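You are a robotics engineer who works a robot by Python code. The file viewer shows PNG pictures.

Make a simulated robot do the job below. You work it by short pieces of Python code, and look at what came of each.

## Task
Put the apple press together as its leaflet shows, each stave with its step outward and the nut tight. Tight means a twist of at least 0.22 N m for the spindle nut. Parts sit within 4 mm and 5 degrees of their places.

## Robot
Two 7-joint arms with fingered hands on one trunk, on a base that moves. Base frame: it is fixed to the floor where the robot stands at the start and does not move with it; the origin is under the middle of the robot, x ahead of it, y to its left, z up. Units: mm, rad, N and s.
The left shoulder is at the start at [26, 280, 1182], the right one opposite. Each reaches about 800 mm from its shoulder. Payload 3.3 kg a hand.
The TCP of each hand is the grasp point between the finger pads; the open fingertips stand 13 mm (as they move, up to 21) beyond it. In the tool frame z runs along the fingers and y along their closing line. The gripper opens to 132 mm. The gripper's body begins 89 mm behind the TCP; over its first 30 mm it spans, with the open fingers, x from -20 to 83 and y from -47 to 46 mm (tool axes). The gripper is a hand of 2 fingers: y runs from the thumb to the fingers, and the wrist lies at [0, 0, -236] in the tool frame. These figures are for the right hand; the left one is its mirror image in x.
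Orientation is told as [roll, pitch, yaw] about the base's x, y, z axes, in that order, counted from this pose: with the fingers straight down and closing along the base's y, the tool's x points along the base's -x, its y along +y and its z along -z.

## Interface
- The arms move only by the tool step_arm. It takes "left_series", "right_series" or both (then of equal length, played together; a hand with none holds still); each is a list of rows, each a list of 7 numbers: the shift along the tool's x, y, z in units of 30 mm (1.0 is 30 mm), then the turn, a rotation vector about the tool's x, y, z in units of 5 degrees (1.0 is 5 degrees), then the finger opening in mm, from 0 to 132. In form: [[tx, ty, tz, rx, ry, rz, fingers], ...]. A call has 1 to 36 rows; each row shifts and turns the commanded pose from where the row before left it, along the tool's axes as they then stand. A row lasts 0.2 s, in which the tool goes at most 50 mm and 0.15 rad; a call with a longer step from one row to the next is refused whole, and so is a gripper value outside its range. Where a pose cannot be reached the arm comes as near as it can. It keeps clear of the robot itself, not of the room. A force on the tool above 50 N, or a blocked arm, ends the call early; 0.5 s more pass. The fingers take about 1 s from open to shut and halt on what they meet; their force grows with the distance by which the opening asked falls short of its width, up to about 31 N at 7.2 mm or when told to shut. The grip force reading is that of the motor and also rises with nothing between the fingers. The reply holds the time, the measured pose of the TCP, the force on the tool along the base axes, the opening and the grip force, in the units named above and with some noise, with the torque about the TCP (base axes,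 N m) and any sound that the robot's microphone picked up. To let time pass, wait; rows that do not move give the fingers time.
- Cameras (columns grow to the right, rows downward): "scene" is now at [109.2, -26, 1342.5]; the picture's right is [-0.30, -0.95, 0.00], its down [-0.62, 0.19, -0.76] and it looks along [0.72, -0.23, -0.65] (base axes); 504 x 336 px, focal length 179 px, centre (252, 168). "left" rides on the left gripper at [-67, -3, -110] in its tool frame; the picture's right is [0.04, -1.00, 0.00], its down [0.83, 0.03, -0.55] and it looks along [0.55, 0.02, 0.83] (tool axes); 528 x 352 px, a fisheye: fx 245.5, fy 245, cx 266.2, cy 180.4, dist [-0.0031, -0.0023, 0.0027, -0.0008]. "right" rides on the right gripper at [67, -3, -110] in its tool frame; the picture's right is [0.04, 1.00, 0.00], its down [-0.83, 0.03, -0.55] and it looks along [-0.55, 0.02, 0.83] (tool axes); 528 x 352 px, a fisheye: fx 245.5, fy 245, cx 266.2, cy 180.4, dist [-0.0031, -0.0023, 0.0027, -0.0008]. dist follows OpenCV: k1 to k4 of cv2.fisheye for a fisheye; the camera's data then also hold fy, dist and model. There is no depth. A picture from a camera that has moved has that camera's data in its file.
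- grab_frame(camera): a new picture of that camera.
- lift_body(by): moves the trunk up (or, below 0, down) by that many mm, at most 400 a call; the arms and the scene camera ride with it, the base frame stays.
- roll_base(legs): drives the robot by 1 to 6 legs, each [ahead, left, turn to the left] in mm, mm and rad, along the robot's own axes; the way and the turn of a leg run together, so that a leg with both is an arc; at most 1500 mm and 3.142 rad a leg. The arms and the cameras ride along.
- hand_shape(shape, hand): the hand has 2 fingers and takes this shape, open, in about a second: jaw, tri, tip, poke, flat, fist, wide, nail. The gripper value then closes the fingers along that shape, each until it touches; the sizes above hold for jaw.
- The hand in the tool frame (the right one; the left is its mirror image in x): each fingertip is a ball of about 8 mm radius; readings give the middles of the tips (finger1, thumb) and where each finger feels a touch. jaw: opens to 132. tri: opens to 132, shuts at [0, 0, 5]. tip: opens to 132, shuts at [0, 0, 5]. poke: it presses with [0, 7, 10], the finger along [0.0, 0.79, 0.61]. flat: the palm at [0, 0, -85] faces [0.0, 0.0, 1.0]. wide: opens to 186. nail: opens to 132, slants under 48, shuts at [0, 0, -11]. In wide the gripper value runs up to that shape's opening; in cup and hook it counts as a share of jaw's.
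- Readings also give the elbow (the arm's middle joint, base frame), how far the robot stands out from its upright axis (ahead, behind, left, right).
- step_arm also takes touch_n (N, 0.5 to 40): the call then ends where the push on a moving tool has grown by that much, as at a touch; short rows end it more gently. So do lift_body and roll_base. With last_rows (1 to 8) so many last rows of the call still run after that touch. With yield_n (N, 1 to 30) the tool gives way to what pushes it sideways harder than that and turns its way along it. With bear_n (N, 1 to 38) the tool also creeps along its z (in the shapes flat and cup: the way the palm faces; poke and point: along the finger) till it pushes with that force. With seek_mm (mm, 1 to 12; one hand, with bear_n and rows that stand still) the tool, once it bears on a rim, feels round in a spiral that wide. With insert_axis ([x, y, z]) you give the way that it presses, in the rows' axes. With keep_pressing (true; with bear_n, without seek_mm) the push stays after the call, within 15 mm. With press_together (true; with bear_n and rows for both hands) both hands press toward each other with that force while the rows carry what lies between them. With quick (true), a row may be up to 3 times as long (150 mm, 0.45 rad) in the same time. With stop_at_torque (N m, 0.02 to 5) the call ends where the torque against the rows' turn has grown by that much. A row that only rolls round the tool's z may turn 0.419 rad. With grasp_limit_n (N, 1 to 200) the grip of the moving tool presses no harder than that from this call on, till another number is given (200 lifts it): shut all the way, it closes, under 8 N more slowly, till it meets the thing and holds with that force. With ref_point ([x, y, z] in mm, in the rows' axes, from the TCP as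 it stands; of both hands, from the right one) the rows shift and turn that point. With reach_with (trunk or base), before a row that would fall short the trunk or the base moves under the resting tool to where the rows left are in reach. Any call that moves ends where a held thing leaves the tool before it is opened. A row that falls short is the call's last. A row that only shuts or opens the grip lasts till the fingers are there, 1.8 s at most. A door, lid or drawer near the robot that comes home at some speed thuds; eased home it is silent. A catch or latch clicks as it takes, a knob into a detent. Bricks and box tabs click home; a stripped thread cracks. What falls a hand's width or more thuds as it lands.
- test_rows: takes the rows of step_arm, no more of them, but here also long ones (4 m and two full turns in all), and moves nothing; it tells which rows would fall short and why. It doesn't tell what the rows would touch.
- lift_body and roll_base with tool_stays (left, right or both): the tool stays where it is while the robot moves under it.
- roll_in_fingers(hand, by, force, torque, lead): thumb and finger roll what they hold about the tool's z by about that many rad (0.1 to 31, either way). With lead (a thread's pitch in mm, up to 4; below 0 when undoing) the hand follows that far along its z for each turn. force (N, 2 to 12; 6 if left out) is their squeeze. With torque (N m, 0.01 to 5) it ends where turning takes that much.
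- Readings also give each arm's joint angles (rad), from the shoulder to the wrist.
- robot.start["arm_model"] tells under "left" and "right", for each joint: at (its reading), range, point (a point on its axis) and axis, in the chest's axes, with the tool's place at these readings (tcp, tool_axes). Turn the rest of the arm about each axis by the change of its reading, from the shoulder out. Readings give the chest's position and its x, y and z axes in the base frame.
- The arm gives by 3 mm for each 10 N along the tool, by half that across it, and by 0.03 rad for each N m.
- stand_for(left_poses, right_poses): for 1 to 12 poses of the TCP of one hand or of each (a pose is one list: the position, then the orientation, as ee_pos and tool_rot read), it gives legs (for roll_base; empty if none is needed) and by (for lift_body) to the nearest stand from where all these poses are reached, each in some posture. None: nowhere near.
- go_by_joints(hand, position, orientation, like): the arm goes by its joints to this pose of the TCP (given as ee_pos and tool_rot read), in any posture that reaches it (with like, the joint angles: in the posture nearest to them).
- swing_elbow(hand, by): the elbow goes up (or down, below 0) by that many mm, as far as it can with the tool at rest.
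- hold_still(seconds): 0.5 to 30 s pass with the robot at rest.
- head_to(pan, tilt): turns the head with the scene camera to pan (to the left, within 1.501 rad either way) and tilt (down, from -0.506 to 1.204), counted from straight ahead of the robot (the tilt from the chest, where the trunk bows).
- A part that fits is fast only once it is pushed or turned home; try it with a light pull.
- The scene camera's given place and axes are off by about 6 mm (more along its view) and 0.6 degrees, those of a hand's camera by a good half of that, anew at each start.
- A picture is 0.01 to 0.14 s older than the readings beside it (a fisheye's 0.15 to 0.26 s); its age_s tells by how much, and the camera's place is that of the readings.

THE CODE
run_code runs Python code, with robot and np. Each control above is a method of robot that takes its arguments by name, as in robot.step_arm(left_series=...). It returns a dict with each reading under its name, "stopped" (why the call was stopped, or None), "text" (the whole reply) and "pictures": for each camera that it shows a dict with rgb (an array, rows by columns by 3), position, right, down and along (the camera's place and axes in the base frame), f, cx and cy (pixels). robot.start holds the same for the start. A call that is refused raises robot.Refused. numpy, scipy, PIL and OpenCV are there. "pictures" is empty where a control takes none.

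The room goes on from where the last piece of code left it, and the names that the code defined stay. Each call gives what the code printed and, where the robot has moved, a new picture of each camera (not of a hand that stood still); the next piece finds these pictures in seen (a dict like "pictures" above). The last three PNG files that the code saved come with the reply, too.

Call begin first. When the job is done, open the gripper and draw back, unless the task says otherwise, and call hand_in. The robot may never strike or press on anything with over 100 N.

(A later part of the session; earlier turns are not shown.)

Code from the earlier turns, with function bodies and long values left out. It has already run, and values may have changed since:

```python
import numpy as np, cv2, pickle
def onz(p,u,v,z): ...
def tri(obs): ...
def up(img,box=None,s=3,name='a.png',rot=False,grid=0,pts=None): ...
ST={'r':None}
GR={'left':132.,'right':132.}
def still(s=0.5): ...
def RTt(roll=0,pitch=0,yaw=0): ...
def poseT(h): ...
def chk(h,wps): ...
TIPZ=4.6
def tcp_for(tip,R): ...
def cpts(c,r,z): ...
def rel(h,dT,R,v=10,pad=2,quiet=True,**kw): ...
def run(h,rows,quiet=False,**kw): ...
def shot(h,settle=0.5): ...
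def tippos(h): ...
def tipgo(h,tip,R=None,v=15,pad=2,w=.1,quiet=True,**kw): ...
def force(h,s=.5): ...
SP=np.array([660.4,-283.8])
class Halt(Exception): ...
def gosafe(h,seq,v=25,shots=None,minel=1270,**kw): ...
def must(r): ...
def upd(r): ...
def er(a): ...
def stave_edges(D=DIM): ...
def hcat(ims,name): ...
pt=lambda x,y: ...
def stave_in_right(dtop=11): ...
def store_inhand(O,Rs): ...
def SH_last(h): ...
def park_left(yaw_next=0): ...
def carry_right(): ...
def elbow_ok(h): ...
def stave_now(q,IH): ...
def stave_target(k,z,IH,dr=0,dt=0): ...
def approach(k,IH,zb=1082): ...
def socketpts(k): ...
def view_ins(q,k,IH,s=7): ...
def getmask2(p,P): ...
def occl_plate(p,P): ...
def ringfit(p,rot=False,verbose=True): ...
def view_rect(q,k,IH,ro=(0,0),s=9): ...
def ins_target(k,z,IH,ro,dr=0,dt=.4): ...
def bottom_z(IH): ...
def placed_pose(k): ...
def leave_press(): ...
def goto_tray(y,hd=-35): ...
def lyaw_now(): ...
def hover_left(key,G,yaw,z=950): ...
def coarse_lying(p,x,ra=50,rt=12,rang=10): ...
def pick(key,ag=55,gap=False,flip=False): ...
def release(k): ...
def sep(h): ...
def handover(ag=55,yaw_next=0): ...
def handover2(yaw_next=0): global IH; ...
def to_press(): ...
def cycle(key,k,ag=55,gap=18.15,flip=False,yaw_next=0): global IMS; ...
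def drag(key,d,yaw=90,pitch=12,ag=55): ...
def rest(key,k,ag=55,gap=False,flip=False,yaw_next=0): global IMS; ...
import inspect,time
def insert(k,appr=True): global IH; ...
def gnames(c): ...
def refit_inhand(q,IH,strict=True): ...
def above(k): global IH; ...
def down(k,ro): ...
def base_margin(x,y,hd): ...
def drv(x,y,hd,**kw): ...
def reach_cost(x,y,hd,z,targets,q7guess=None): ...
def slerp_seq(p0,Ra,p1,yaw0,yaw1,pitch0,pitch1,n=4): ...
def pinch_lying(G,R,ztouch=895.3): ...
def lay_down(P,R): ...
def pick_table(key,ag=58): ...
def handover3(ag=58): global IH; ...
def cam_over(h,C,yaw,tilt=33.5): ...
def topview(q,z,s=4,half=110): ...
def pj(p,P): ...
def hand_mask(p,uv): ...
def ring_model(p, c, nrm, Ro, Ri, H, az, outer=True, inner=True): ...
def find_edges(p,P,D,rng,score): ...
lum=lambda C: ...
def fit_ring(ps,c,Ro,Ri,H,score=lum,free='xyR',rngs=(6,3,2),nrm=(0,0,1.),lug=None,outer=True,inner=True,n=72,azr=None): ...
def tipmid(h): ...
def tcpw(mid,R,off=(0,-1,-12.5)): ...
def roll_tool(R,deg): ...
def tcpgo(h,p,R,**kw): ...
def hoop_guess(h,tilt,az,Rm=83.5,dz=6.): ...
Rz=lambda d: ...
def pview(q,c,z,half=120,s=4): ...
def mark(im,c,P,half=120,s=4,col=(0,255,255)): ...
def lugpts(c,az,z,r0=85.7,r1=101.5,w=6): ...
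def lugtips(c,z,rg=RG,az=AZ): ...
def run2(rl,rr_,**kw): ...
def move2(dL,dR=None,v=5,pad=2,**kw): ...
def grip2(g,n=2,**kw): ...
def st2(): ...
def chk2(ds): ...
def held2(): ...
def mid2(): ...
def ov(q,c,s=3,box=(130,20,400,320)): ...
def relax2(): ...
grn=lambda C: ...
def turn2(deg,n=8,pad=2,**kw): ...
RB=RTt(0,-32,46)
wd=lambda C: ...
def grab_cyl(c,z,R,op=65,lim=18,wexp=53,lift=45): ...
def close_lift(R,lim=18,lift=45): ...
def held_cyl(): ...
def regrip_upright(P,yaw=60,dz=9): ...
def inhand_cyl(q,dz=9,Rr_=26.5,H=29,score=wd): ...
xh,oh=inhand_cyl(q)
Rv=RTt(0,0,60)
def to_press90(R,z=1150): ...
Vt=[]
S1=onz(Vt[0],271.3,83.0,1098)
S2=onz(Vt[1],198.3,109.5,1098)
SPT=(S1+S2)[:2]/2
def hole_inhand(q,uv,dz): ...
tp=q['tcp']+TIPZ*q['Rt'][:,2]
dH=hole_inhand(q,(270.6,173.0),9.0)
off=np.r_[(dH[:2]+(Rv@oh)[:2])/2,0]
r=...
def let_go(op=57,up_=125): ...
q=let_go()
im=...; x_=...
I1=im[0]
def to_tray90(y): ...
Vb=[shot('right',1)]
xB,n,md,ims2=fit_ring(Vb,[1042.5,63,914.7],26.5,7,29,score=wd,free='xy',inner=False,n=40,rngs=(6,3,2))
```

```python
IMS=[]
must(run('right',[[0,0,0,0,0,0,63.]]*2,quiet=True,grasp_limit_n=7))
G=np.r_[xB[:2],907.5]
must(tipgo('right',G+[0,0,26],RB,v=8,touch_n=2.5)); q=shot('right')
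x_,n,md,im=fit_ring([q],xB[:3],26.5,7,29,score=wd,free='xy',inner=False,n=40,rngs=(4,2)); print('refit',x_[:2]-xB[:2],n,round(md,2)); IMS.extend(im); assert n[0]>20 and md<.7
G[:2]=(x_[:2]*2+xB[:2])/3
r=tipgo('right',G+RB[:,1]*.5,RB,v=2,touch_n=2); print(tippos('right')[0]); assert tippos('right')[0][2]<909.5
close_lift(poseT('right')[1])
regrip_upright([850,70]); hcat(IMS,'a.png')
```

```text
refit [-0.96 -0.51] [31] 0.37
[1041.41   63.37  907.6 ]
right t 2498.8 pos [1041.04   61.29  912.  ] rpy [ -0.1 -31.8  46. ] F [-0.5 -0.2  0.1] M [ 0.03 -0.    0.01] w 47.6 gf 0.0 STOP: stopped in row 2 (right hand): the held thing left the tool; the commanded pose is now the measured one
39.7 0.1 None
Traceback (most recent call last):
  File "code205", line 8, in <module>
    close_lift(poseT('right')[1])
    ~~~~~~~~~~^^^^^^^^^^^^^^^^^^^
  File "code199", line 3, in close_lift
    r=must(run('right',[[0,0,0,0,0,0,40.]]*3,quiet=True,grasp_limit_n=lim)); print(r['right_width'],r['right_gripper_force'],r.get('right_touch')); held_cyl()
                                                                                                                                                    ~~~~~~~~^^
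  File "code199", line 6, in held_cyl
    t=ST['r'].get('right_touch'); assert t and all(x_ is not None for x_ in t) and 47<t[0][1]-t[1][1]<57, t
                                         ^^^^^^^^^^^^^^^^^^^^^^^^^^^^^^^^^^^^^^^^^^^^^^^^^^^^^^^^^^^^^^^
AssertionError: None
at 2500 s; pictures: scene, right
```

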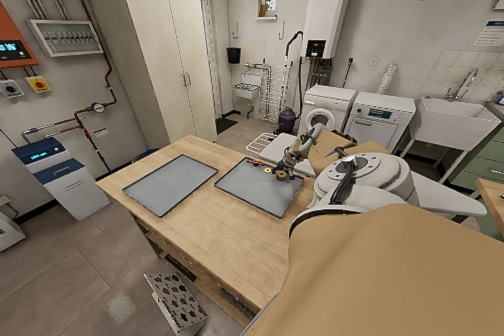

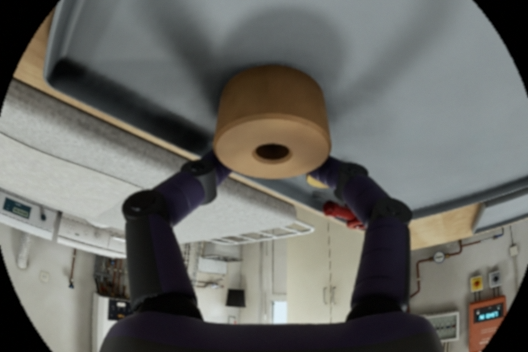

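```python
must(run('right',[[0,0,0,0,0,0,72.]]*3,quiet=True,grasp_limit_n=7)); _,Rc=poseT('right')
must(rel('right',[0,0,30],Rc,v=5,touch_n=2.5)); Vb=[shot('right',1)]
c0=onz(Vb[0],*np.array(np.nonzero((Vb[0]['rgb'][60:200,230:320].sum(-1)<90)))[::-1].mean(1)+[230,60],914.5); print(c0)
gosafe('right',[(np.array([1010,60,945.]),RTt(0,-22,46))],v=8); Vb.append(shot('right',1))
gosafe('right',[(np.array([1025,30,945.]),RTt(0,-25,75))],v=8); Vb.append(shot('right',1))
xB,n,md,ims2=fit_ring(Vb,[1029,50,914.5],26.5,7,29,score=wd,free='xyz',inner=False,n=40,rngs=(16,10,6,3,2)); print(xB,n,md); hcat(ims2,'a.png')
```

```text
[1025.66   47.17  914.5 ]
right t 2505.2 pos [1009.24   59.49  945.  ] rpy [  0.2 -22.2  45.7] F [ 1.1 -0.2 -0.6] M [-0.02 -0.01  0.01] w 71.4 gf 0.1 STOP: None
   q [ 1.31  1.26 -2.15  0.74 -0.51  0.31  0.61] elbow [ 780. -139. 1323.] chest z 1364.4
right t 2507.6 pos [1026.04   30.37  945.8 ] rpy [ -0.4 -24.8  75.5] F [1.  0.2 0.8] M [ 0.01 -0.01  0.02] w 71.5 gf 0.2 STOP: None
   q [ 0.99  1.28 -2.13  0.49 -0.05  0.72  0.34] elbow [ 778. -164. 1292.] chest z 1364.4
[1025.27   45.12  915.61   26.5     7.     29.      0.     -0.  ] [40, 40, 39] 0.49688223494237643
at 2509 s; pictures: scene, right, a.png
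```

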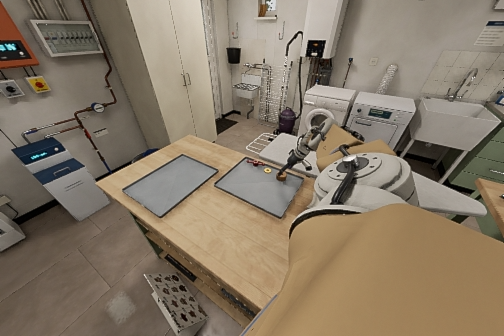

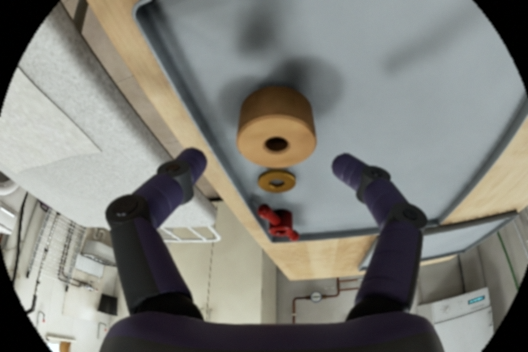

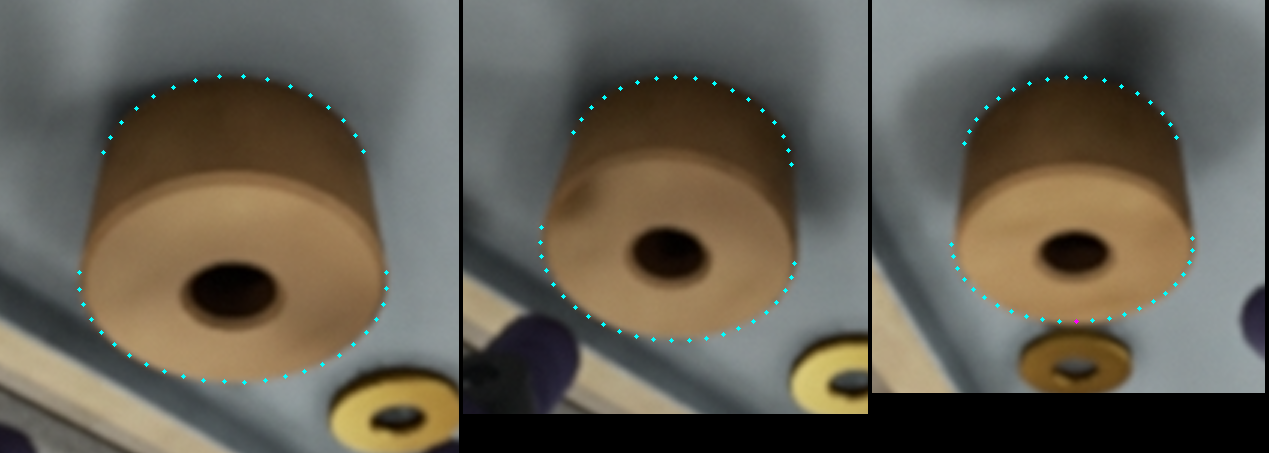

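```python
RB2=RTt(0,-25,46); G=np.r_[xB[:2],901.]
print(chk('right',[(tcp_for(G+[0,0,35],RB2),RB2),(tcp_for(G,RB2),RB2)]))
gosafe('right',[(tcp_for(G+[0,0,35],RB2),RB2)],v=8); q=shot('right')
x_,n,md,im=fit_ring([q],xB[:3],26.5,7,29,score=wd,free='xy',inner=False,n=40,rngs=(4,2)); print('refit',x_[:2]-xB[:2],n,round(md,2))
G[:2]=(x_[:2]+xB[:2])/2
must(run('right',[[0,0,0,0,0,0,64.]]*2,quiet=True,grasp_limit_n=5))
must(tipgo('right',G+RB2[:,1]*.5,RB2,v=2.5,touch_n=2)); q=shot('right'); IMS=[up(q,(160,60,380,260),3,None)]
x_,n,md,im=fit_ring([q],xB[:3],26.5,7,29,score=wd,free='xy',inner=False,n=40,rngs=(4,2)); print('tips-centre',(tippos('right')[0]-x_[:3]),n,md)
for g in (58,54,50,46):
    r=run('right',[[0,0,0,0,0,0,float(g)]]*3,quiet=True); print(g,r['right_width'],r['right_gripper_force'],r['right_fingertips'],r.get('right_touch'))
    if r['stopped']: break
IMS.append(up(shot('right'),(160,60,380,260),3,None)); hcat(IMS,'a.png')
```

```text
every row is in reach
right t 2510.0 pos [1023.54   43.35  940.2 ] rpy [  0.3 -24.9  46. ] F [ 0.7 -0.2 -0.6] M [0.01 0.01 0.02] w 71.5 gf 0.1 STOP: None
   q [ 1.21  1.33 -2.07  0.79 -0.42  0.27  0.59] elbow [ 784. -162. 1318.] chest z 1364.4
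refit [0.83 1.02] [40] 0.25
tips-centre [  0.87   0.21 -15.12] [30] 0.6718636049916451
58 58.0 0.1 [[0.5, 36.3, 5.4], [-0.4, -36.9, 5.5]] None
54 55.1 0.0 [[-0.1, 35.1, 5.3], [0.0, -35.6, 3.6]] None
50 49.0 1.1 [[0.6, 32.9, 4.8], [0.6, -33.2, 5.0]] [[0.9, 25.9, 5.0], [-1.7, -26.7, 5.2]]
46 47.8 5.3 [[0.3, 30.8, 4.4], [0.6, -33.2, 5.0]] [[0.8, 26.0, 4.6], [-1.7, -25.7, 4.5]]
at 2520 s; pictures: scene, right, a.png
```

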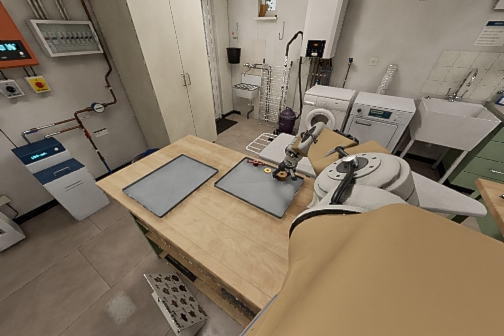

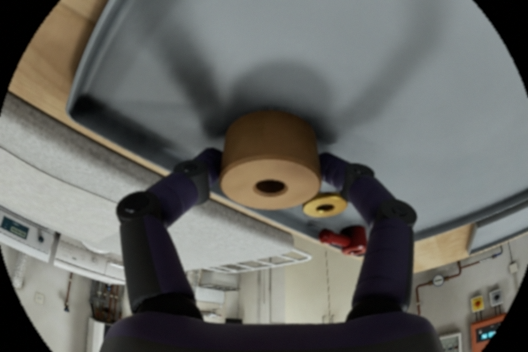

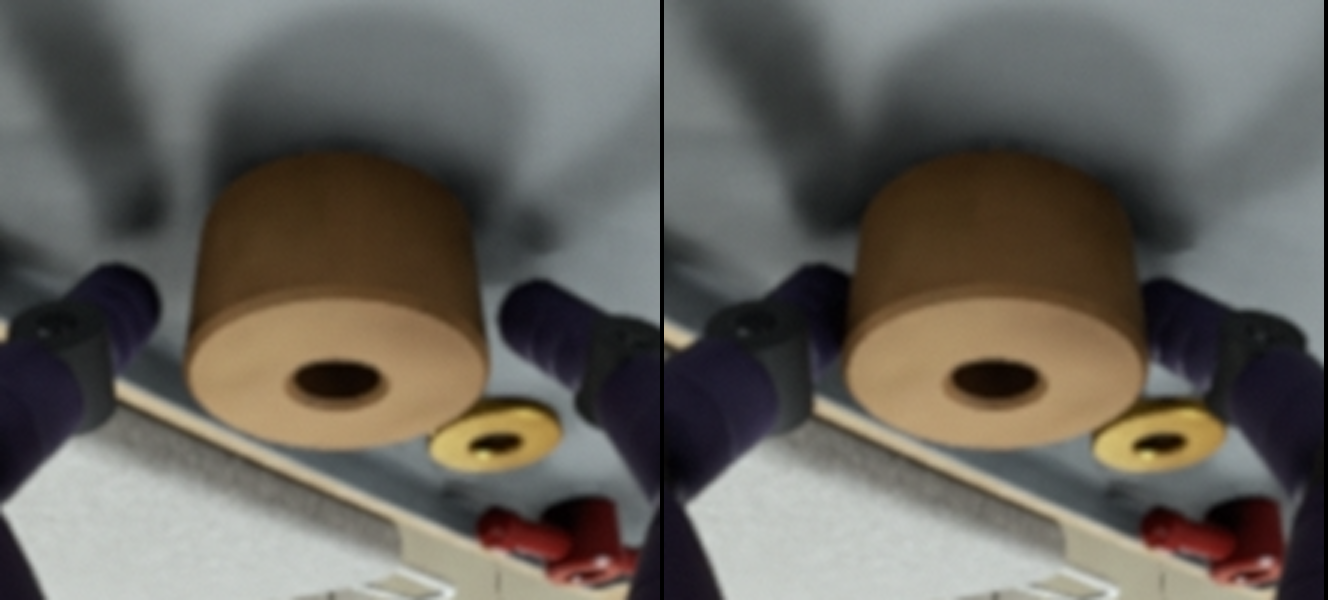

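```python
def close_lift(R,lim=14,lift=45):
    for g in (58,54,50,46):
        r=run('right',[[0,0,0,0,0,0,float(g)]]*3,quiet=True,grasp_limit_n=5)
        if r['stopped']: raise Halt(r['stopped'])
    print(r.get('right_touch')); held_cyl()
    r=must(run('right',[[0,0,0,0,0,0,40.]]*3,quiet=True,grasp_limit_n=lim)); print(r['right_width'],r['right_gripper_force'],r.get('right_touch')); held_cyl()
    must(rel('right',[0,0,lift],R,v=5)); held_cyl(); IMS.append(up(shot('right'),(160,60,380,260),2,None))
IMS=[]
r=must(run('right',[[0,0,0,0,0,0,40.]]*3,quiet=True,grasp_limit_n=14)); held_cyl()
must(rel('right',[0,0,45],poseT('right')[1],v=5)); held_cyl()
src=inspect.getsource(regrip_upright).replace('np.r_[P,897]','np.r_[P,895]').replace('np.r_[P,915]','np.r_[P,910]'); exec(src)
regrip_upright([850,70],dz=12); hcat(IMS,'a.png')
```

```text
right t 2526.9 pos [848.31  68.63 941.6 ] rpy [  0.2 -24.9  46.2] F [-0.1 -0.3  0.8] M [-0.04  0.02  0.02] w 46.0 gf 13.8 STOP: None
   q [ 1.29  1.46 -1.9   1.66 -0.69 -0.42  0.86] elbow [ 793. -191. 1342.] chest z 1364.4
right t 2531.8 pos [849.45  67.78 903.9 ] rpy [  0.2 -24.9  46.2] F [0.3 0.2 0.7] M [-0.02 -0.    0.01] w 45.9 gf 14.1 STOP: stopped in row 13 (right hand): the force on the tool changed by as much as was asked; the commanded pose now lies on the row's line, as far along as the tool got
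down [850.78  69.19 899.73]
right t 2537.6 pos [850.54  69.6  947.7 ] rpy [ 0.1 -0.1 59.6] F [1.5 1.  0. ] M [ 0.01 -0.02  0.02] w 65.2 gf 0.1 STOP: None
   q [ 1.45  1.14 -1.99  0.97 -1.09  0.24  0.42] elbow [ 764. -103. 1337.] chest z 1365.7
block [850.32  70.   913.82] [40, 40] 0.21
block [850.19  69.74 914.5 ] [40] 0.24
[[-1.1, 26.4, 4.8], [1.9, -26.0, 5.2]]
46.4 14.7 [[-0.8, 25.8, 5.3], [1.7, -25.2, 3.9]]
at 2549 s; pictures: scene, right, a.png
```

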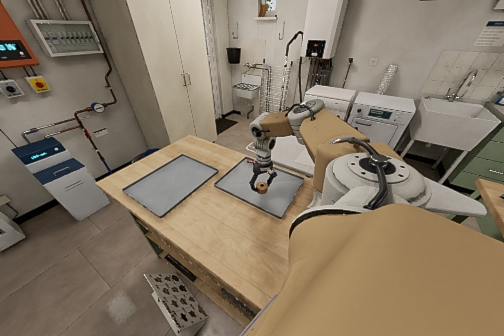

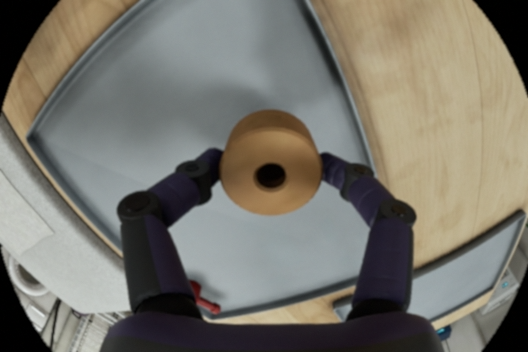

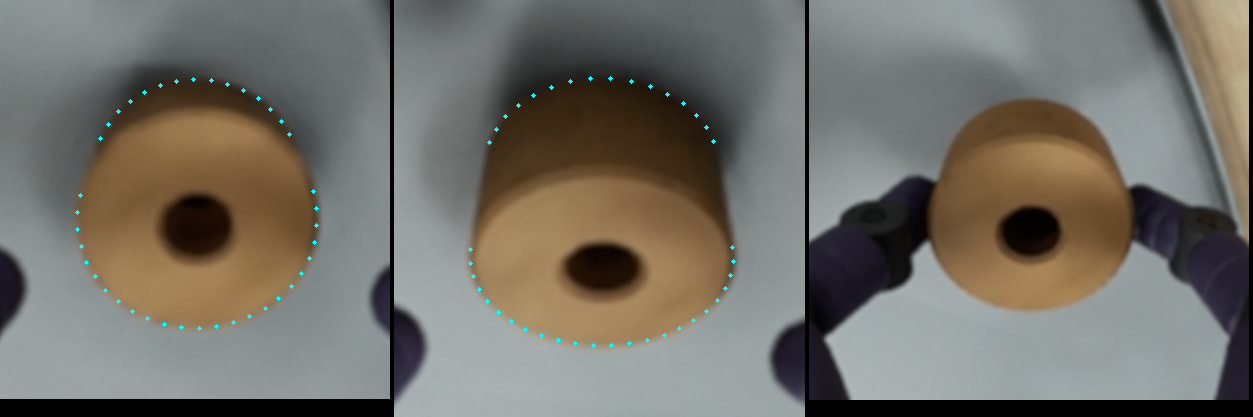

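```python
IMS=[]; q=shot('right'); xh,oh=inhand_cyl(q,12); dH=hole_inhand(q,(270.6,176.6),12.0); off=np.r_[(dH[:2]+(Rv@oh)[:2])/2,0]; print(dH,off)
to_press90(Rv); held_cyl()
def sight_tip(R,z=1128,yaw=60):
    must(tipgo('right',np.r_[SP,z]+er(yaw)*38,R,v=8,touch_n=2.5)); q=shot('right',1)
    u,v=pj(q,np.r_[SPT,1098.3])[0]; bx=(int(u)-25,int(v)-25,int(u)+25,int(v)+25)
    IMS.append(up(q,bx,10,None,pts=pj(q,np.vstack([np.r_[SPT,1098.3],cpts(SPT,3.8,1098.3)])))); return q,bx
qs,bx=sight_tip(Rv); print(bx); hcat(IMS,'a.png')
```

```text
in hand top centre [  1.2  -0.3 -12.7] tilt [-1.1 -3.7] [44] 0.25
[ 0.52  0.94 12.  ] [ 0.08 -0.11  0.  ]
right t 2550.5 pos [ 848.85   70.21 1024.3 ] rpy [ 0.  0. 60.] F [ 0.1 -0.2 -1. ] M [-0.    0.01 -0.02] w 46.0 gf 13.7 STOP: None
   q [ 1.68  1.22 -1.93  1.06 -1.36  0.15  0.37] elbow [ 773. -118. 1370.] chest z 1365.9
right t 2553.2 pos [ 761.14  106.88 1155.2 ] rpy [-0.3  0.1 60. ] F [-0.9  0.1 -0.8] M [-0.03  0.    0.  ] w 45.5 gf 14.5 STOP: None
   q [ 2.29  1.01 -2.37  1.38 -1.49  0.37  0.75] elbow [ 744.  -98. 1466.] chest z 1368.4
base [ 143.3 -522.    89.9] STOP None
base [ 129.4 -639.    89.8] STOP None
(244, 56, 294, 106)
at 2562 s; pictures: scene, right, left, a.png
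```

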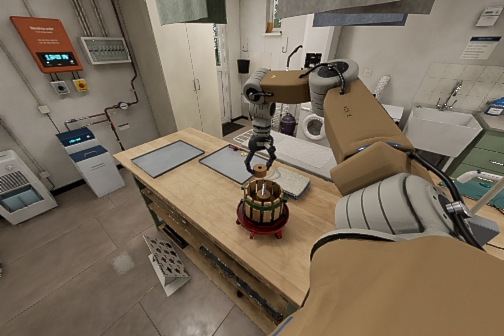

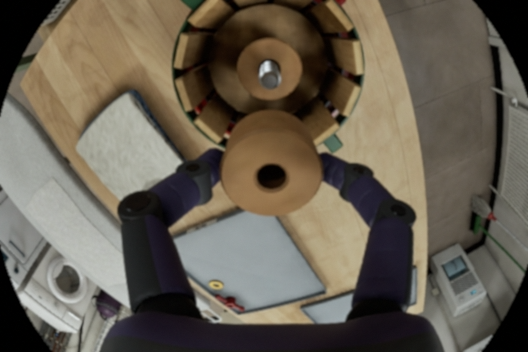

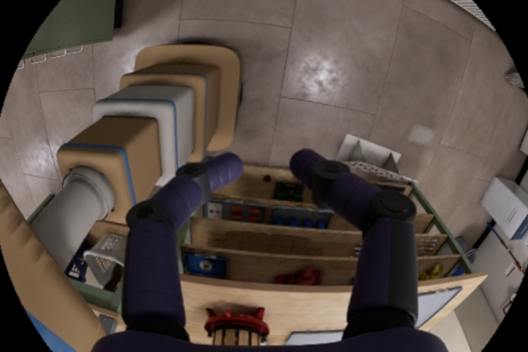

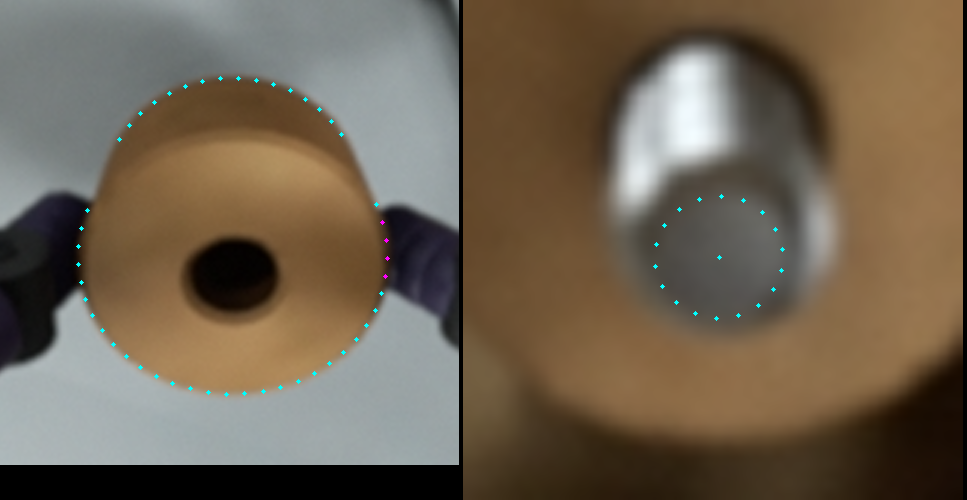

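```python
must(tipgo('right',np.r_[SPT,1124]-off-Rv[:,1]*.3,Rv,v=6,touch_n=2.5)); shot('right')
r=tipgo('right',np.r_[SPT,1094]-off-Rv[:,1]*.3,Rv,v=1,touch_n=2); print(tippos('right')[0],force('right')); held_cyl(); I1=up(shot('right'),(170,40,370,260),3,None); assert not r['stopped']
must(rel('right',[0,0,1064-tippos('right')[0][2]],Rv,v=2,touch_n=2.5))
r=rel('right',[0,0,-15],Rv,v=1,touch_n=2); print(tippos('right')[0],force('right')); assert r['stopped'] and tippos('right')[0][2]<1058
q=let_go()
x_,n,md,im=fit_ring([q],np.r_[SPT,1068],26.5,7,29,score=lambda C:-C.mean(-1),free='xyz',inner=False,n=48,rngs=(4,2),azr=(-10,130)); print(x_[:3],n,md)
hcat([I1,up(q,(170,40,370,260),3,None)],'a.png')
```

```text
[ 660.89 -285.7  1093.98] [ 0.07 -0.18 -0.67]
right t 2578.3 pos [ 660.51 -285.97 1061.3 ] rpy [ 0.2  0.3 59.8] F [-0.4  0.7  1.1] M [0.03 0.05 0.02] w 45.9 gf 13.8 STOP: stopped in row 8 (right hand): the force on the tool changed by as much as was asked; the commanded pose now lies on the row's line, as far along as the tool got
[ 660.49 -285.99 1056.7 ] [-0.19 -0.47  0.12]
56.2 None [-0.23  0.01  0.23]
[ 660.33 -285.3  1071.47] [44] 0.103431258572773
at 2588 s; pictures: scene, right, a.png
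```

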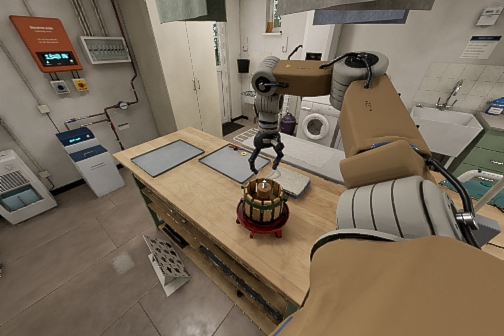

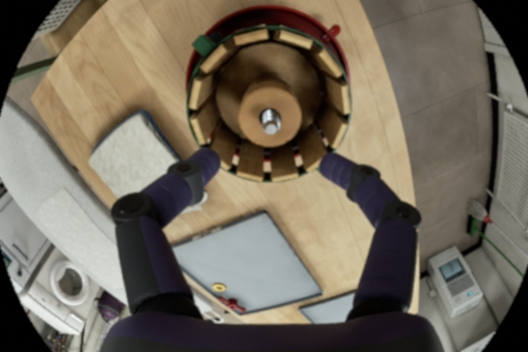

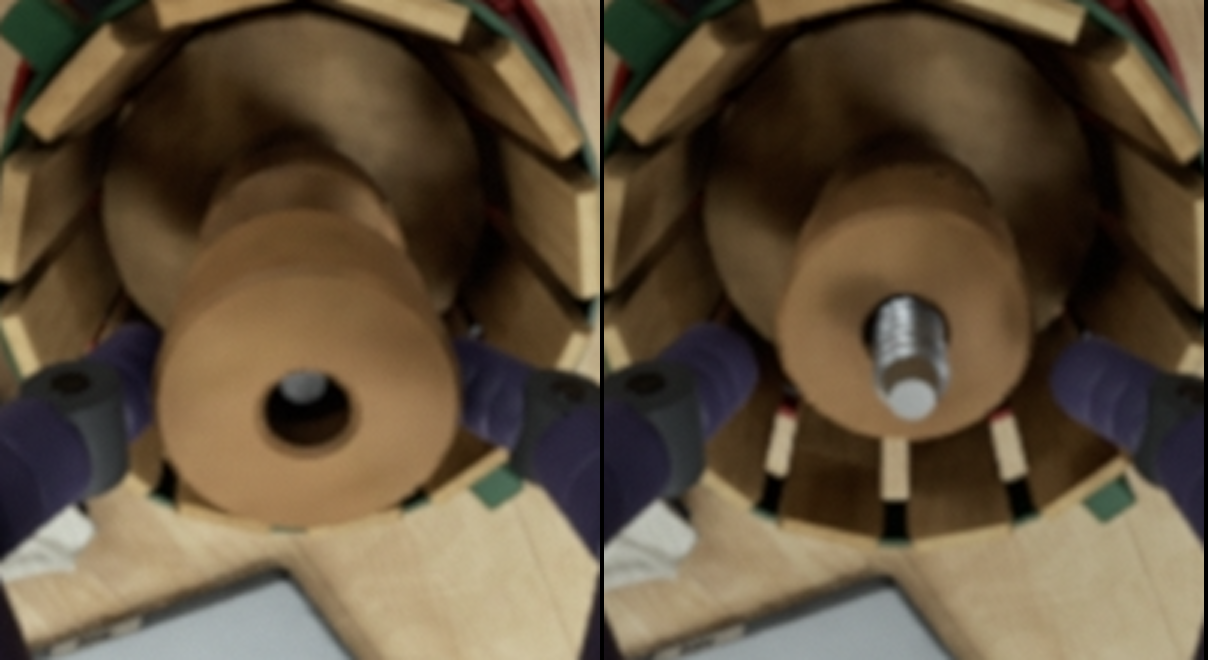

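```python
to_tray90(-185)
must(run('right',[[0,0,0,0,0,0,40.]]*3,quiet=True))
RW=RTt(0,-28,46)
gosafe('right',[(np.array([860,160,1060.]),RTt(0,-20,50)),(np.array([1000,130,975.]),RW)],v=25); Vw=[shot('right',1)]
gosafe('right',[(np.array([1030,165,940.]),RW)],v=15); Vw.append(shot('right',1))
yl=lambda C:-((C[...,0]+C[...,1])/2-C[...,2])/(C.mean(-1)+20)*100
xw,n,md,ims=fit_ring(Vw,[1042,137,888.5],20,7.5,4,score=yl,free='xyzR',n=32,rngs=(6,3,2)); print(xw,n,md)
hcat(ims+[up(Vw[1],(200,80,400,220),4,None)],'a.png')
```

```text
base [ 138.4 -520.2   89.8] STOP None
base [ 230.6 -183.1   89.9] STOP None
right t 2597.2 pos [ 860.57  159.24 1061.2 ] rpy [ -0.1 -19.9  50. ] F [-0.5 -0.2  0.5] M [-0.02  0.03  0.  ] w 40.2 gf 0.0 STOP: None
   q [ 2.3   1.51 -2.4   1.63 -1.22 -0.22  0.78] elbow [ 799. -123. 1372.] chest z 1364.0
right t 2599.9 pos [1000.43  129.11  973.8 ] rpy [  0.1 -27.9  45.8] F [-0.1  0.5 -0.8] M [-0.01 -0.01  0.02] w 40.2 gf 0.0 STOP: None
   q [ 1.84  1.5  -2.47  1.15 -0.56  0.02  0.55] elbow [ 798. -119. 1347.] chest z 1356.4
right t 2602.8 pos [1030.16  165.02  939.6 ] rpy [ -0.3 -28.1  46.1] F [-0.1  0.8  0.1] M [ 0.    0.   -0.02] w 40.2 gf 0.0 STOP: None
   q [ 1.27  1.21 -2.22  0.66 -0.35  0.31  0.72] elbow [ 772.  -51. 1301.] chest z 1356.1
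[1042.85  137.44  888.88   20.48    6.88    4.     -0.     -0.  ] [61, 61] 0.2705128857687469
at 2604 s; pictures: scene, right, left, a.png
```

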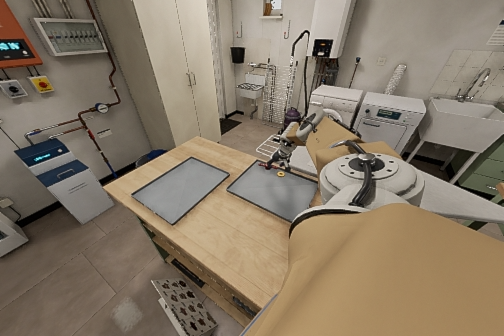

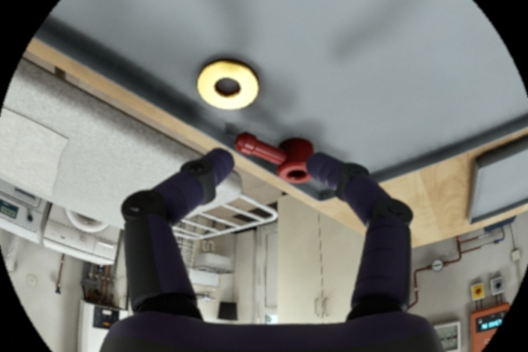

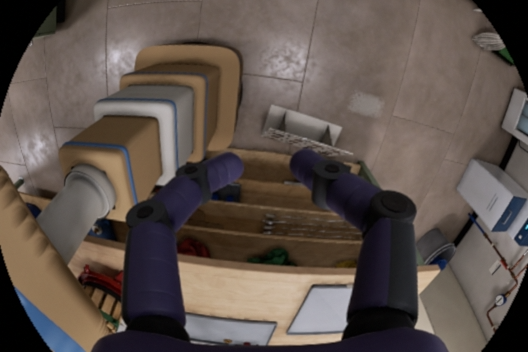

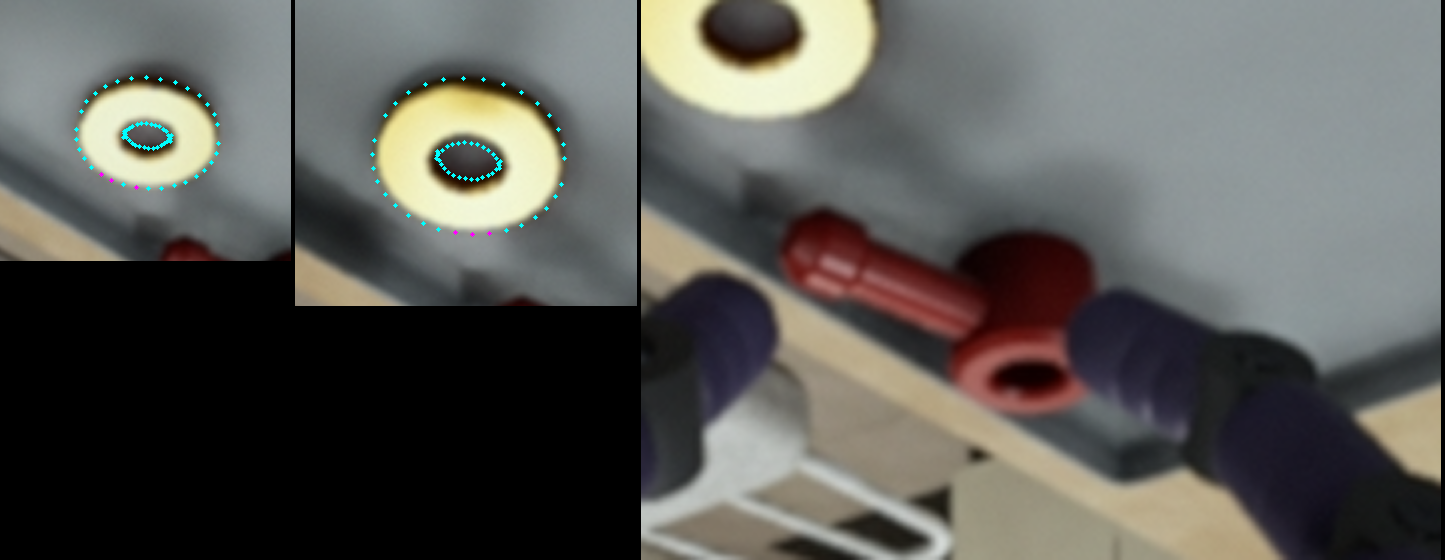

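```python
ey=RW[:,1]; G=np.r_[xw[:2],0]+ey*28.5
must(tipgo('right',G+[0,0,906],RW,v=6,touch_n=2)); shot('right')
r=tipgo('right',G+[0,0,889],RW,v=1,touch_n=2); print(tippos('right')[0],r.get('right_touch')); assert r['stopped']
I1=up(shot('right'),(160,80,380,240),3,None)
_,Rc=poseT('right'); must(rel('right',[0,0,.3],Rc,v=1))
r=rel('right',[-60,-25,0],Rc,v=3,touch_n=4); print(r['stopped'],force('right')); I2=up(shot('right'),(160,80,380,240),3,None)
hcat([I1,I2],'a.png')
```

```text
right t 2609.2 pos [1021.48  155.97  902.7 ] rpy [ -0.1 -28.   46. ] F [-0.1  0.2  0.3] M [ 0.02 -0.03  0.01] w 40.1 gf 0.1 STOP: stopped in row 12 (right hand): the force on the tool changed by as much as was asked; the commanded pose now lies on the row's line, as far along as the tool got
[1022.99  157.51  898.64] None
None [ 0.04 -0.26  0.31]
at 2616 s; pictures: scene, right, a.png
```

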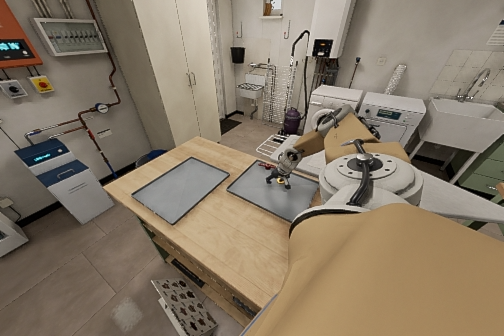

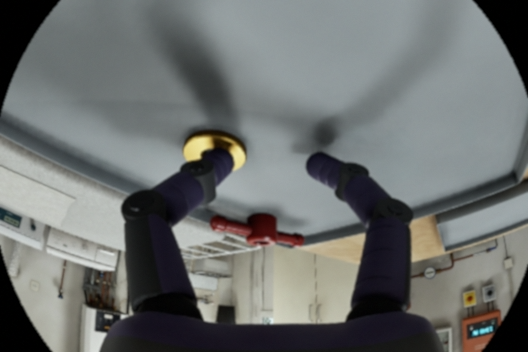

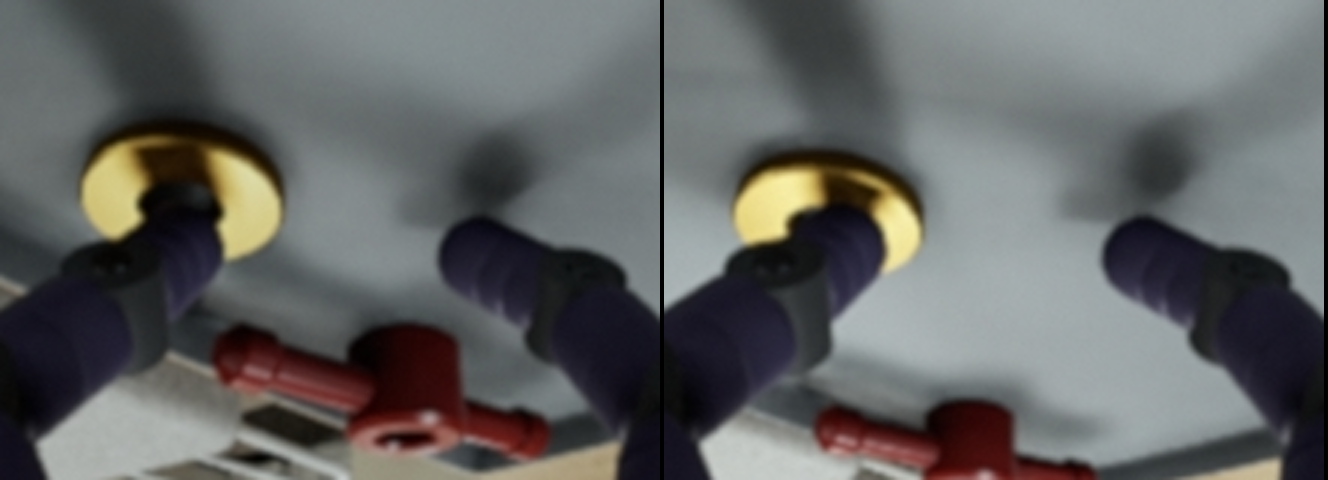

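```python
must(rel('right',[0,0,-1],Rc,v=1))
r=rel('right',[-125,0,0],Rc,v=4,touch_n=4); print(r['stopped'],force('right'),tippos('right')[0])
must(rel('right',[1.5,0,2],Rc,v=1)); must(rel('right',[0,0,40],Rc,v=6)); Vw=[shot('right',1)]
cw=tippos('right')[0]-ey*28.5; cw[2]=888.9
Rv=RTt(0,0,60); gosafe('right',[(np.r_[cw[:2],945],Rv)],v=10); Vw.append(shot('right',1))
xw,n,md,ims=fit_ring(Vw,cw,20.3,7.2,4,score=yl,free='xyz',n=32,rngs=(14,8,4,2)); print(xw,n,md)
r=upd(robot.hand_shape(shape='nail',hand='right')); GR['right']=r['right_width']; print(r['right_width'],r['right_fingertips'])
for g in (70,55,48,44,40,36):
    r=must(run('right',[[0,0,0,0,0,0,float(g)]]*4,quiet=True)); print(g,r['right_width'],r['right_fingertips'])
    if g in(55,48,40): ims.append(up(shot('right'),(160,60,380,260),2,None))
hcat(ims,'a.png')
```

```text
None [ 0.18 -0.15  0.11] [836.62 131.21 898.94]
right t 2630.8 pos [857.8  110.55 944.4 ] rpy [ 0.5  0.  60.3] F [ 0.2  0.4 -0.2] M [ 0.01 -0.02  0.03] w 39.7 gf 0.0 STOP: None
   q [ 1.43  1.3  -1.94  1.13 -1.09  0.18  0.4 ] elbow [ 785.  -59. 1337.] chest z 1360.8
[867.91 111.52 884.62  20.3    7.2    4.    -0.    -0.  ] [13, 61] 0.5574659675977257
123.8 [[-0.1, 72.4, 5.9], [-0.3, -73.9, 4.5]]
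70 70.0 [[0.2, 43.5, 3.4], [0.2, -43.8, 2.4]]
55 54.8 [[0.1, 35.0, -5.4], [-0.2, -35.7, -7.0]]
48 48.1 [[0.4, 30.9, -11.0], [-0.3, -31.8, -11.2]]
44 42.0 [[0.0, 30.1, -10.7], [0.8, -30.5, -11.7]]
40 39.7 [[-0.1, 28.0, -11.2], [0.2, -28.0, -11.4]]
36 35.4 [[-0.3, 26.1, -10.4], [0.1, -27.2, -11.4]]
at 2643 s; pictures: scene, right, a.png
```

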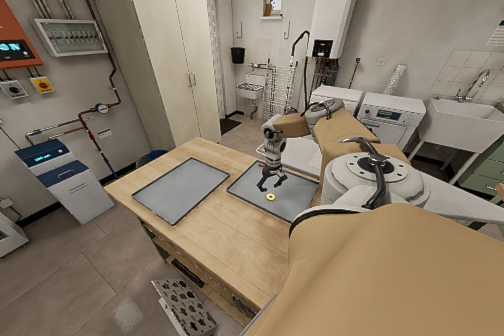

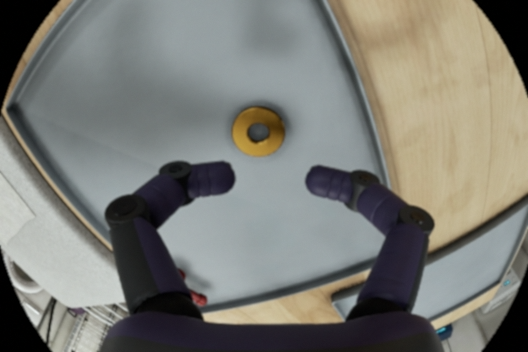

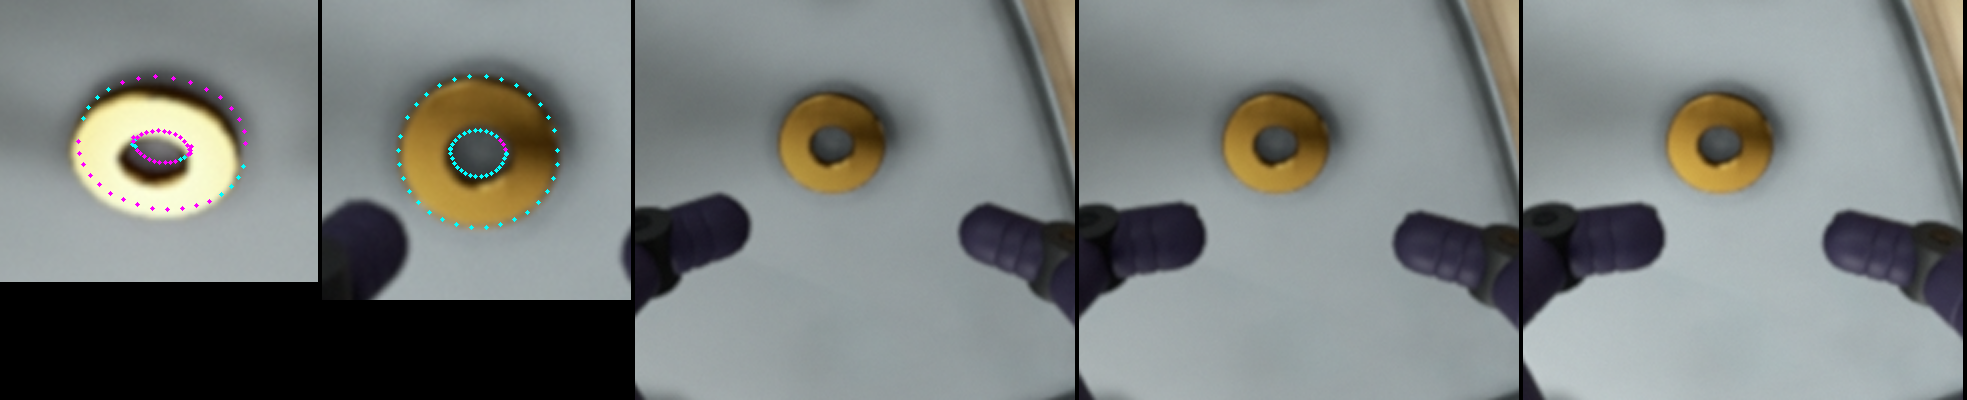

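```python
must(run('right',[[0,0,0,0,0,0,48.]]*3,quiet=True,grasp_limit_n=5)); q=shot('right')
xw,n,md,ims=fit_ring([q],np.r_[xw[:2],888.9],20.3,7.2,4,score=yl,free='xyR',n=32,rngs=(5,3,2)); print(xw,n,md)
must(tcpgo('right',np.r_[xw[:2],905]+Rv[:,1]*.4,Rv,v=6,touch_n=2)); q=shot('right')
xw,n,md,im=fit_ring([q],xw[:3],xw[3],xw[4],4,score=yl,free='xy',n=32,rngs=(4,2)); print(xw,n,md); ims+=im
must(tcpgo('right',np.r_[xw[:2],894]+Rv[:,1]*.4,Rv,v=2,touch_n=2)); shot('right')
r=tcpgo('right',np.r_[xw[:2],874]+Rv[:,1]*.4,Rv,v=.8,touch_n=2); print(poseT('right')[0],r.get('right_touch')); q=shot('right')
x_,n,md,im=fit_ring([q],xw[:3],xw[3],xw[4],4,score=yl,free='xy',n=32,rngs=(4,2)); print(x_[:2]-poseT('right')[0][:2],n,md)
hcat(ims+[up(q,(190,100,350,240),5,None)],'a.png')
```

```text
[866.72 110.02 888.9   19.63   7.87   4.    -0.     0.  ] [64] 0.2362267936397301
[866.88 109.72 888.9   19.63   7.87   4.    -0.     0.  ] [64] 0.30872539424174583
right t 2653.9 pos [865.56 110.82 881.1 ] rpy [ 0.1  0.3 60. ] F [0.4 0.3 1.4] M [ 0.01  0.04 -0.01] w 48.9 gf 0.0 STOP: stopped in row 19 (right hand): the force on the tool changed by as much as was asked; the commanded pose now lies on the row's line, as far along as the tool got
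[865.56 110.82 881.1 ] [[-1.4, 28.1, -2.9], None]
[-0.02 -1.09] [64] 0.4950857601567107
at 2654 s; pictures: scene, right, a.png
```

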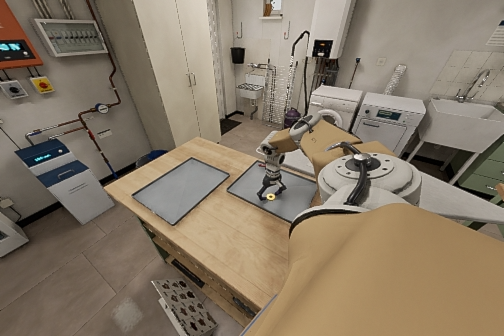

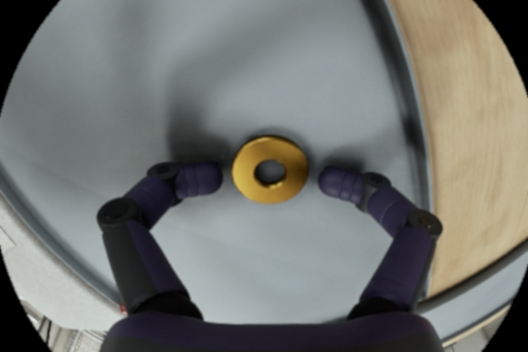

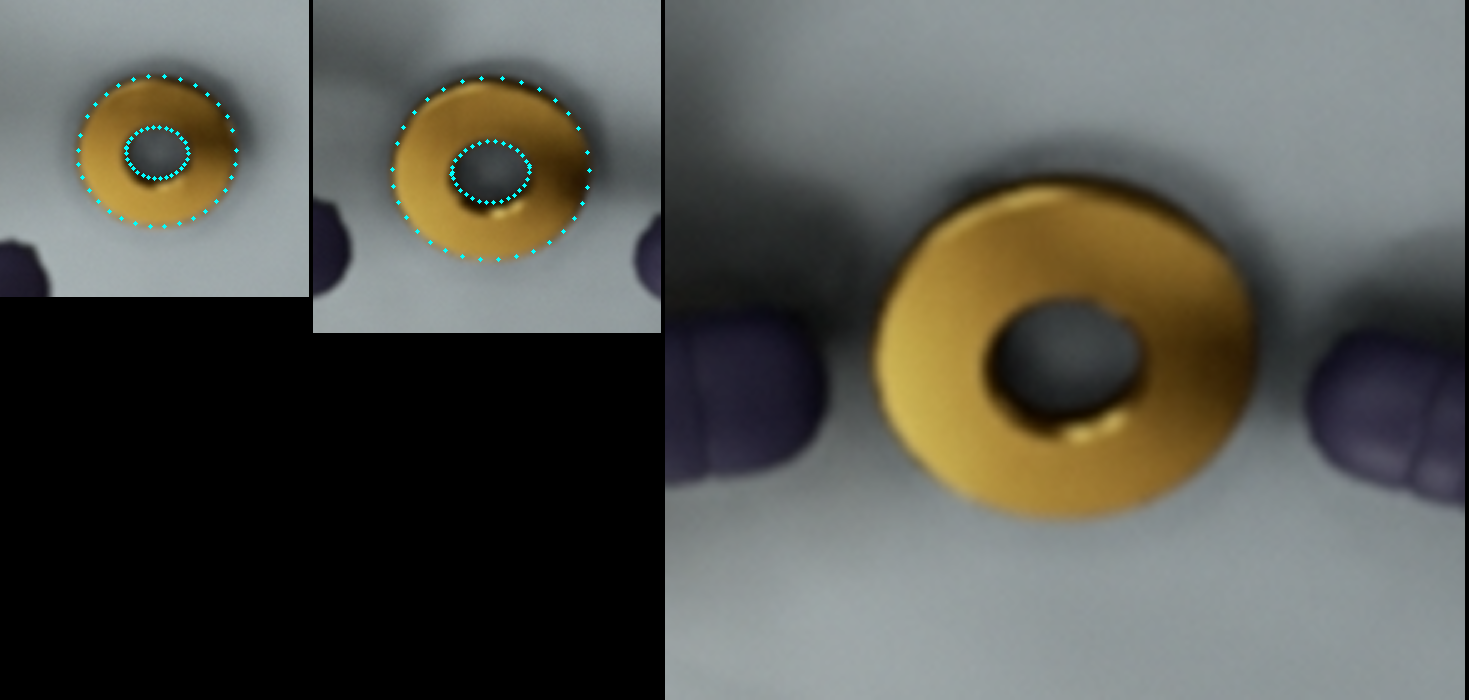

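```python
_,Rc=poseT('right'); must(rel('right',[-.2,-1,0],Rc,v=1))
r=run('right',[[0,0,0,0,0,0,48.]]*4,quiet=True,bear_n=3); print(r['stopped'],r.get('right_touch'),r['right_contact_force'])
r=run('right',[[0,0,0,0,0,0,0.]]*8,quiet=True,bear_n=3,grasp_limit_n=5); print(r['stopped'],r['right_width'],r['right_gripper_force'],r['right_fingertips'],r.get('right_touch'))
I1=up(shot('right'),(190,100,350,240),4,None)
r=rel('right',[0,0,16],Rc,v=8); print(r['stopped'],r['right_width'],r['right_gripper_force'],r['right_fingertips'],r.get('right_touch'))
hcat([I1,up(shot('right'),(190,100,350,240),4,None)],'a.png')
```

```text
None [[-1.9, 27.8, -2.4], None] [-0.2, 0.4, 2.1]
None 32.9 4.9 [[0.0, 23.8, -11.3], [-0.1, -25.5, -11.1]] [[-1.2, 18.0, -7.5], [1.3, -20.1, -7.0]]
None 31.2 5.2 [[0.1, 22.4, -10.8], [-0.6, -23.5, -12.0]] [[-3.5, 18.9, -2.8], [1.9, -18.4, -6.4]]
at 2661 s; pictures: scene, right, a.png
```

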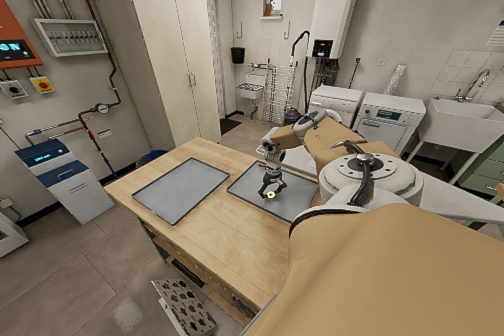

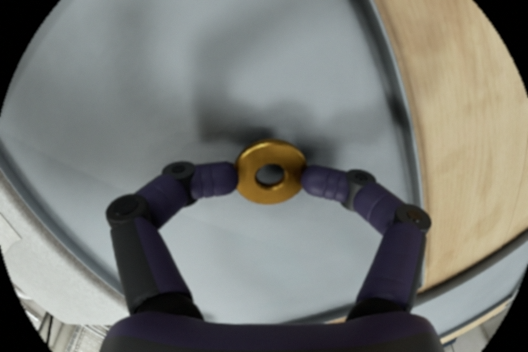

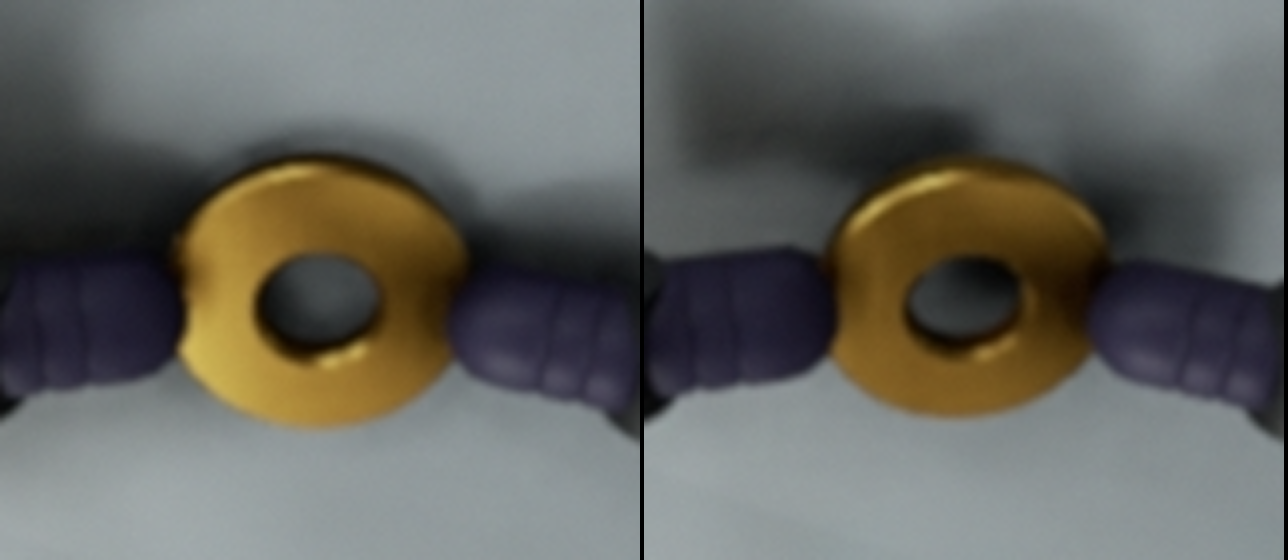

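```python
for i in range(3):
    still(2.); r=ST['r']; print(r['right_width'],r['right_gripper_force'],r['right_fingertips'],r.get('right_touch'))
def washer_inhand(q):
    c=q['tcp']+q['Rt']@[0,0,-7.]
    x_,n,md,im=fit_ring([q],c,19.8,7.8,4,score=yl,free='xyzt',n=48,rngs=(5,3,2)); IMS.extend(im)
    print('washer top centre (tool)',(q['Rt'].T@(x_[:3]-q['tcp'])).round(1),'normal (tool) deg',np.degrees(q['Rt'].T@np.r_[x_[6:8],1])[:2].round(1),n,round(md,2)); return x_
IMS=[]; q=shot('right'); x_=washer_inhand(q); hcat(IMS+[up(q,(190,100,350,240),4,None)],'a.png')
```

```text
31.2 5.0 [[0.1, 22.4, -10.8], [-0.6, -23.5, -12.0]] [[-4.1, 18.8, -3.5], [2.3, -18.8, -6.3]]
31.2 4.6 [[0.1, 22.4, -10.8], [0.2, -25.1, -11.2]] [[-4.2, 18.9, -3.9], [2.5, -18.1, -5.6]]
31.2 4.7 [[0.1, 22.4, -10.8], [0.2, -25.1, -11.2]] [[-4.0, 19.2, -4.0], [2.0, -18.5, -5.4]]
washer top centre (tool) [-3.4 -0.4 -3.6] normal (tool) deg [-3.3  3.6] [85] 0.61
at 2667 s; pictures: scene, a.png
```

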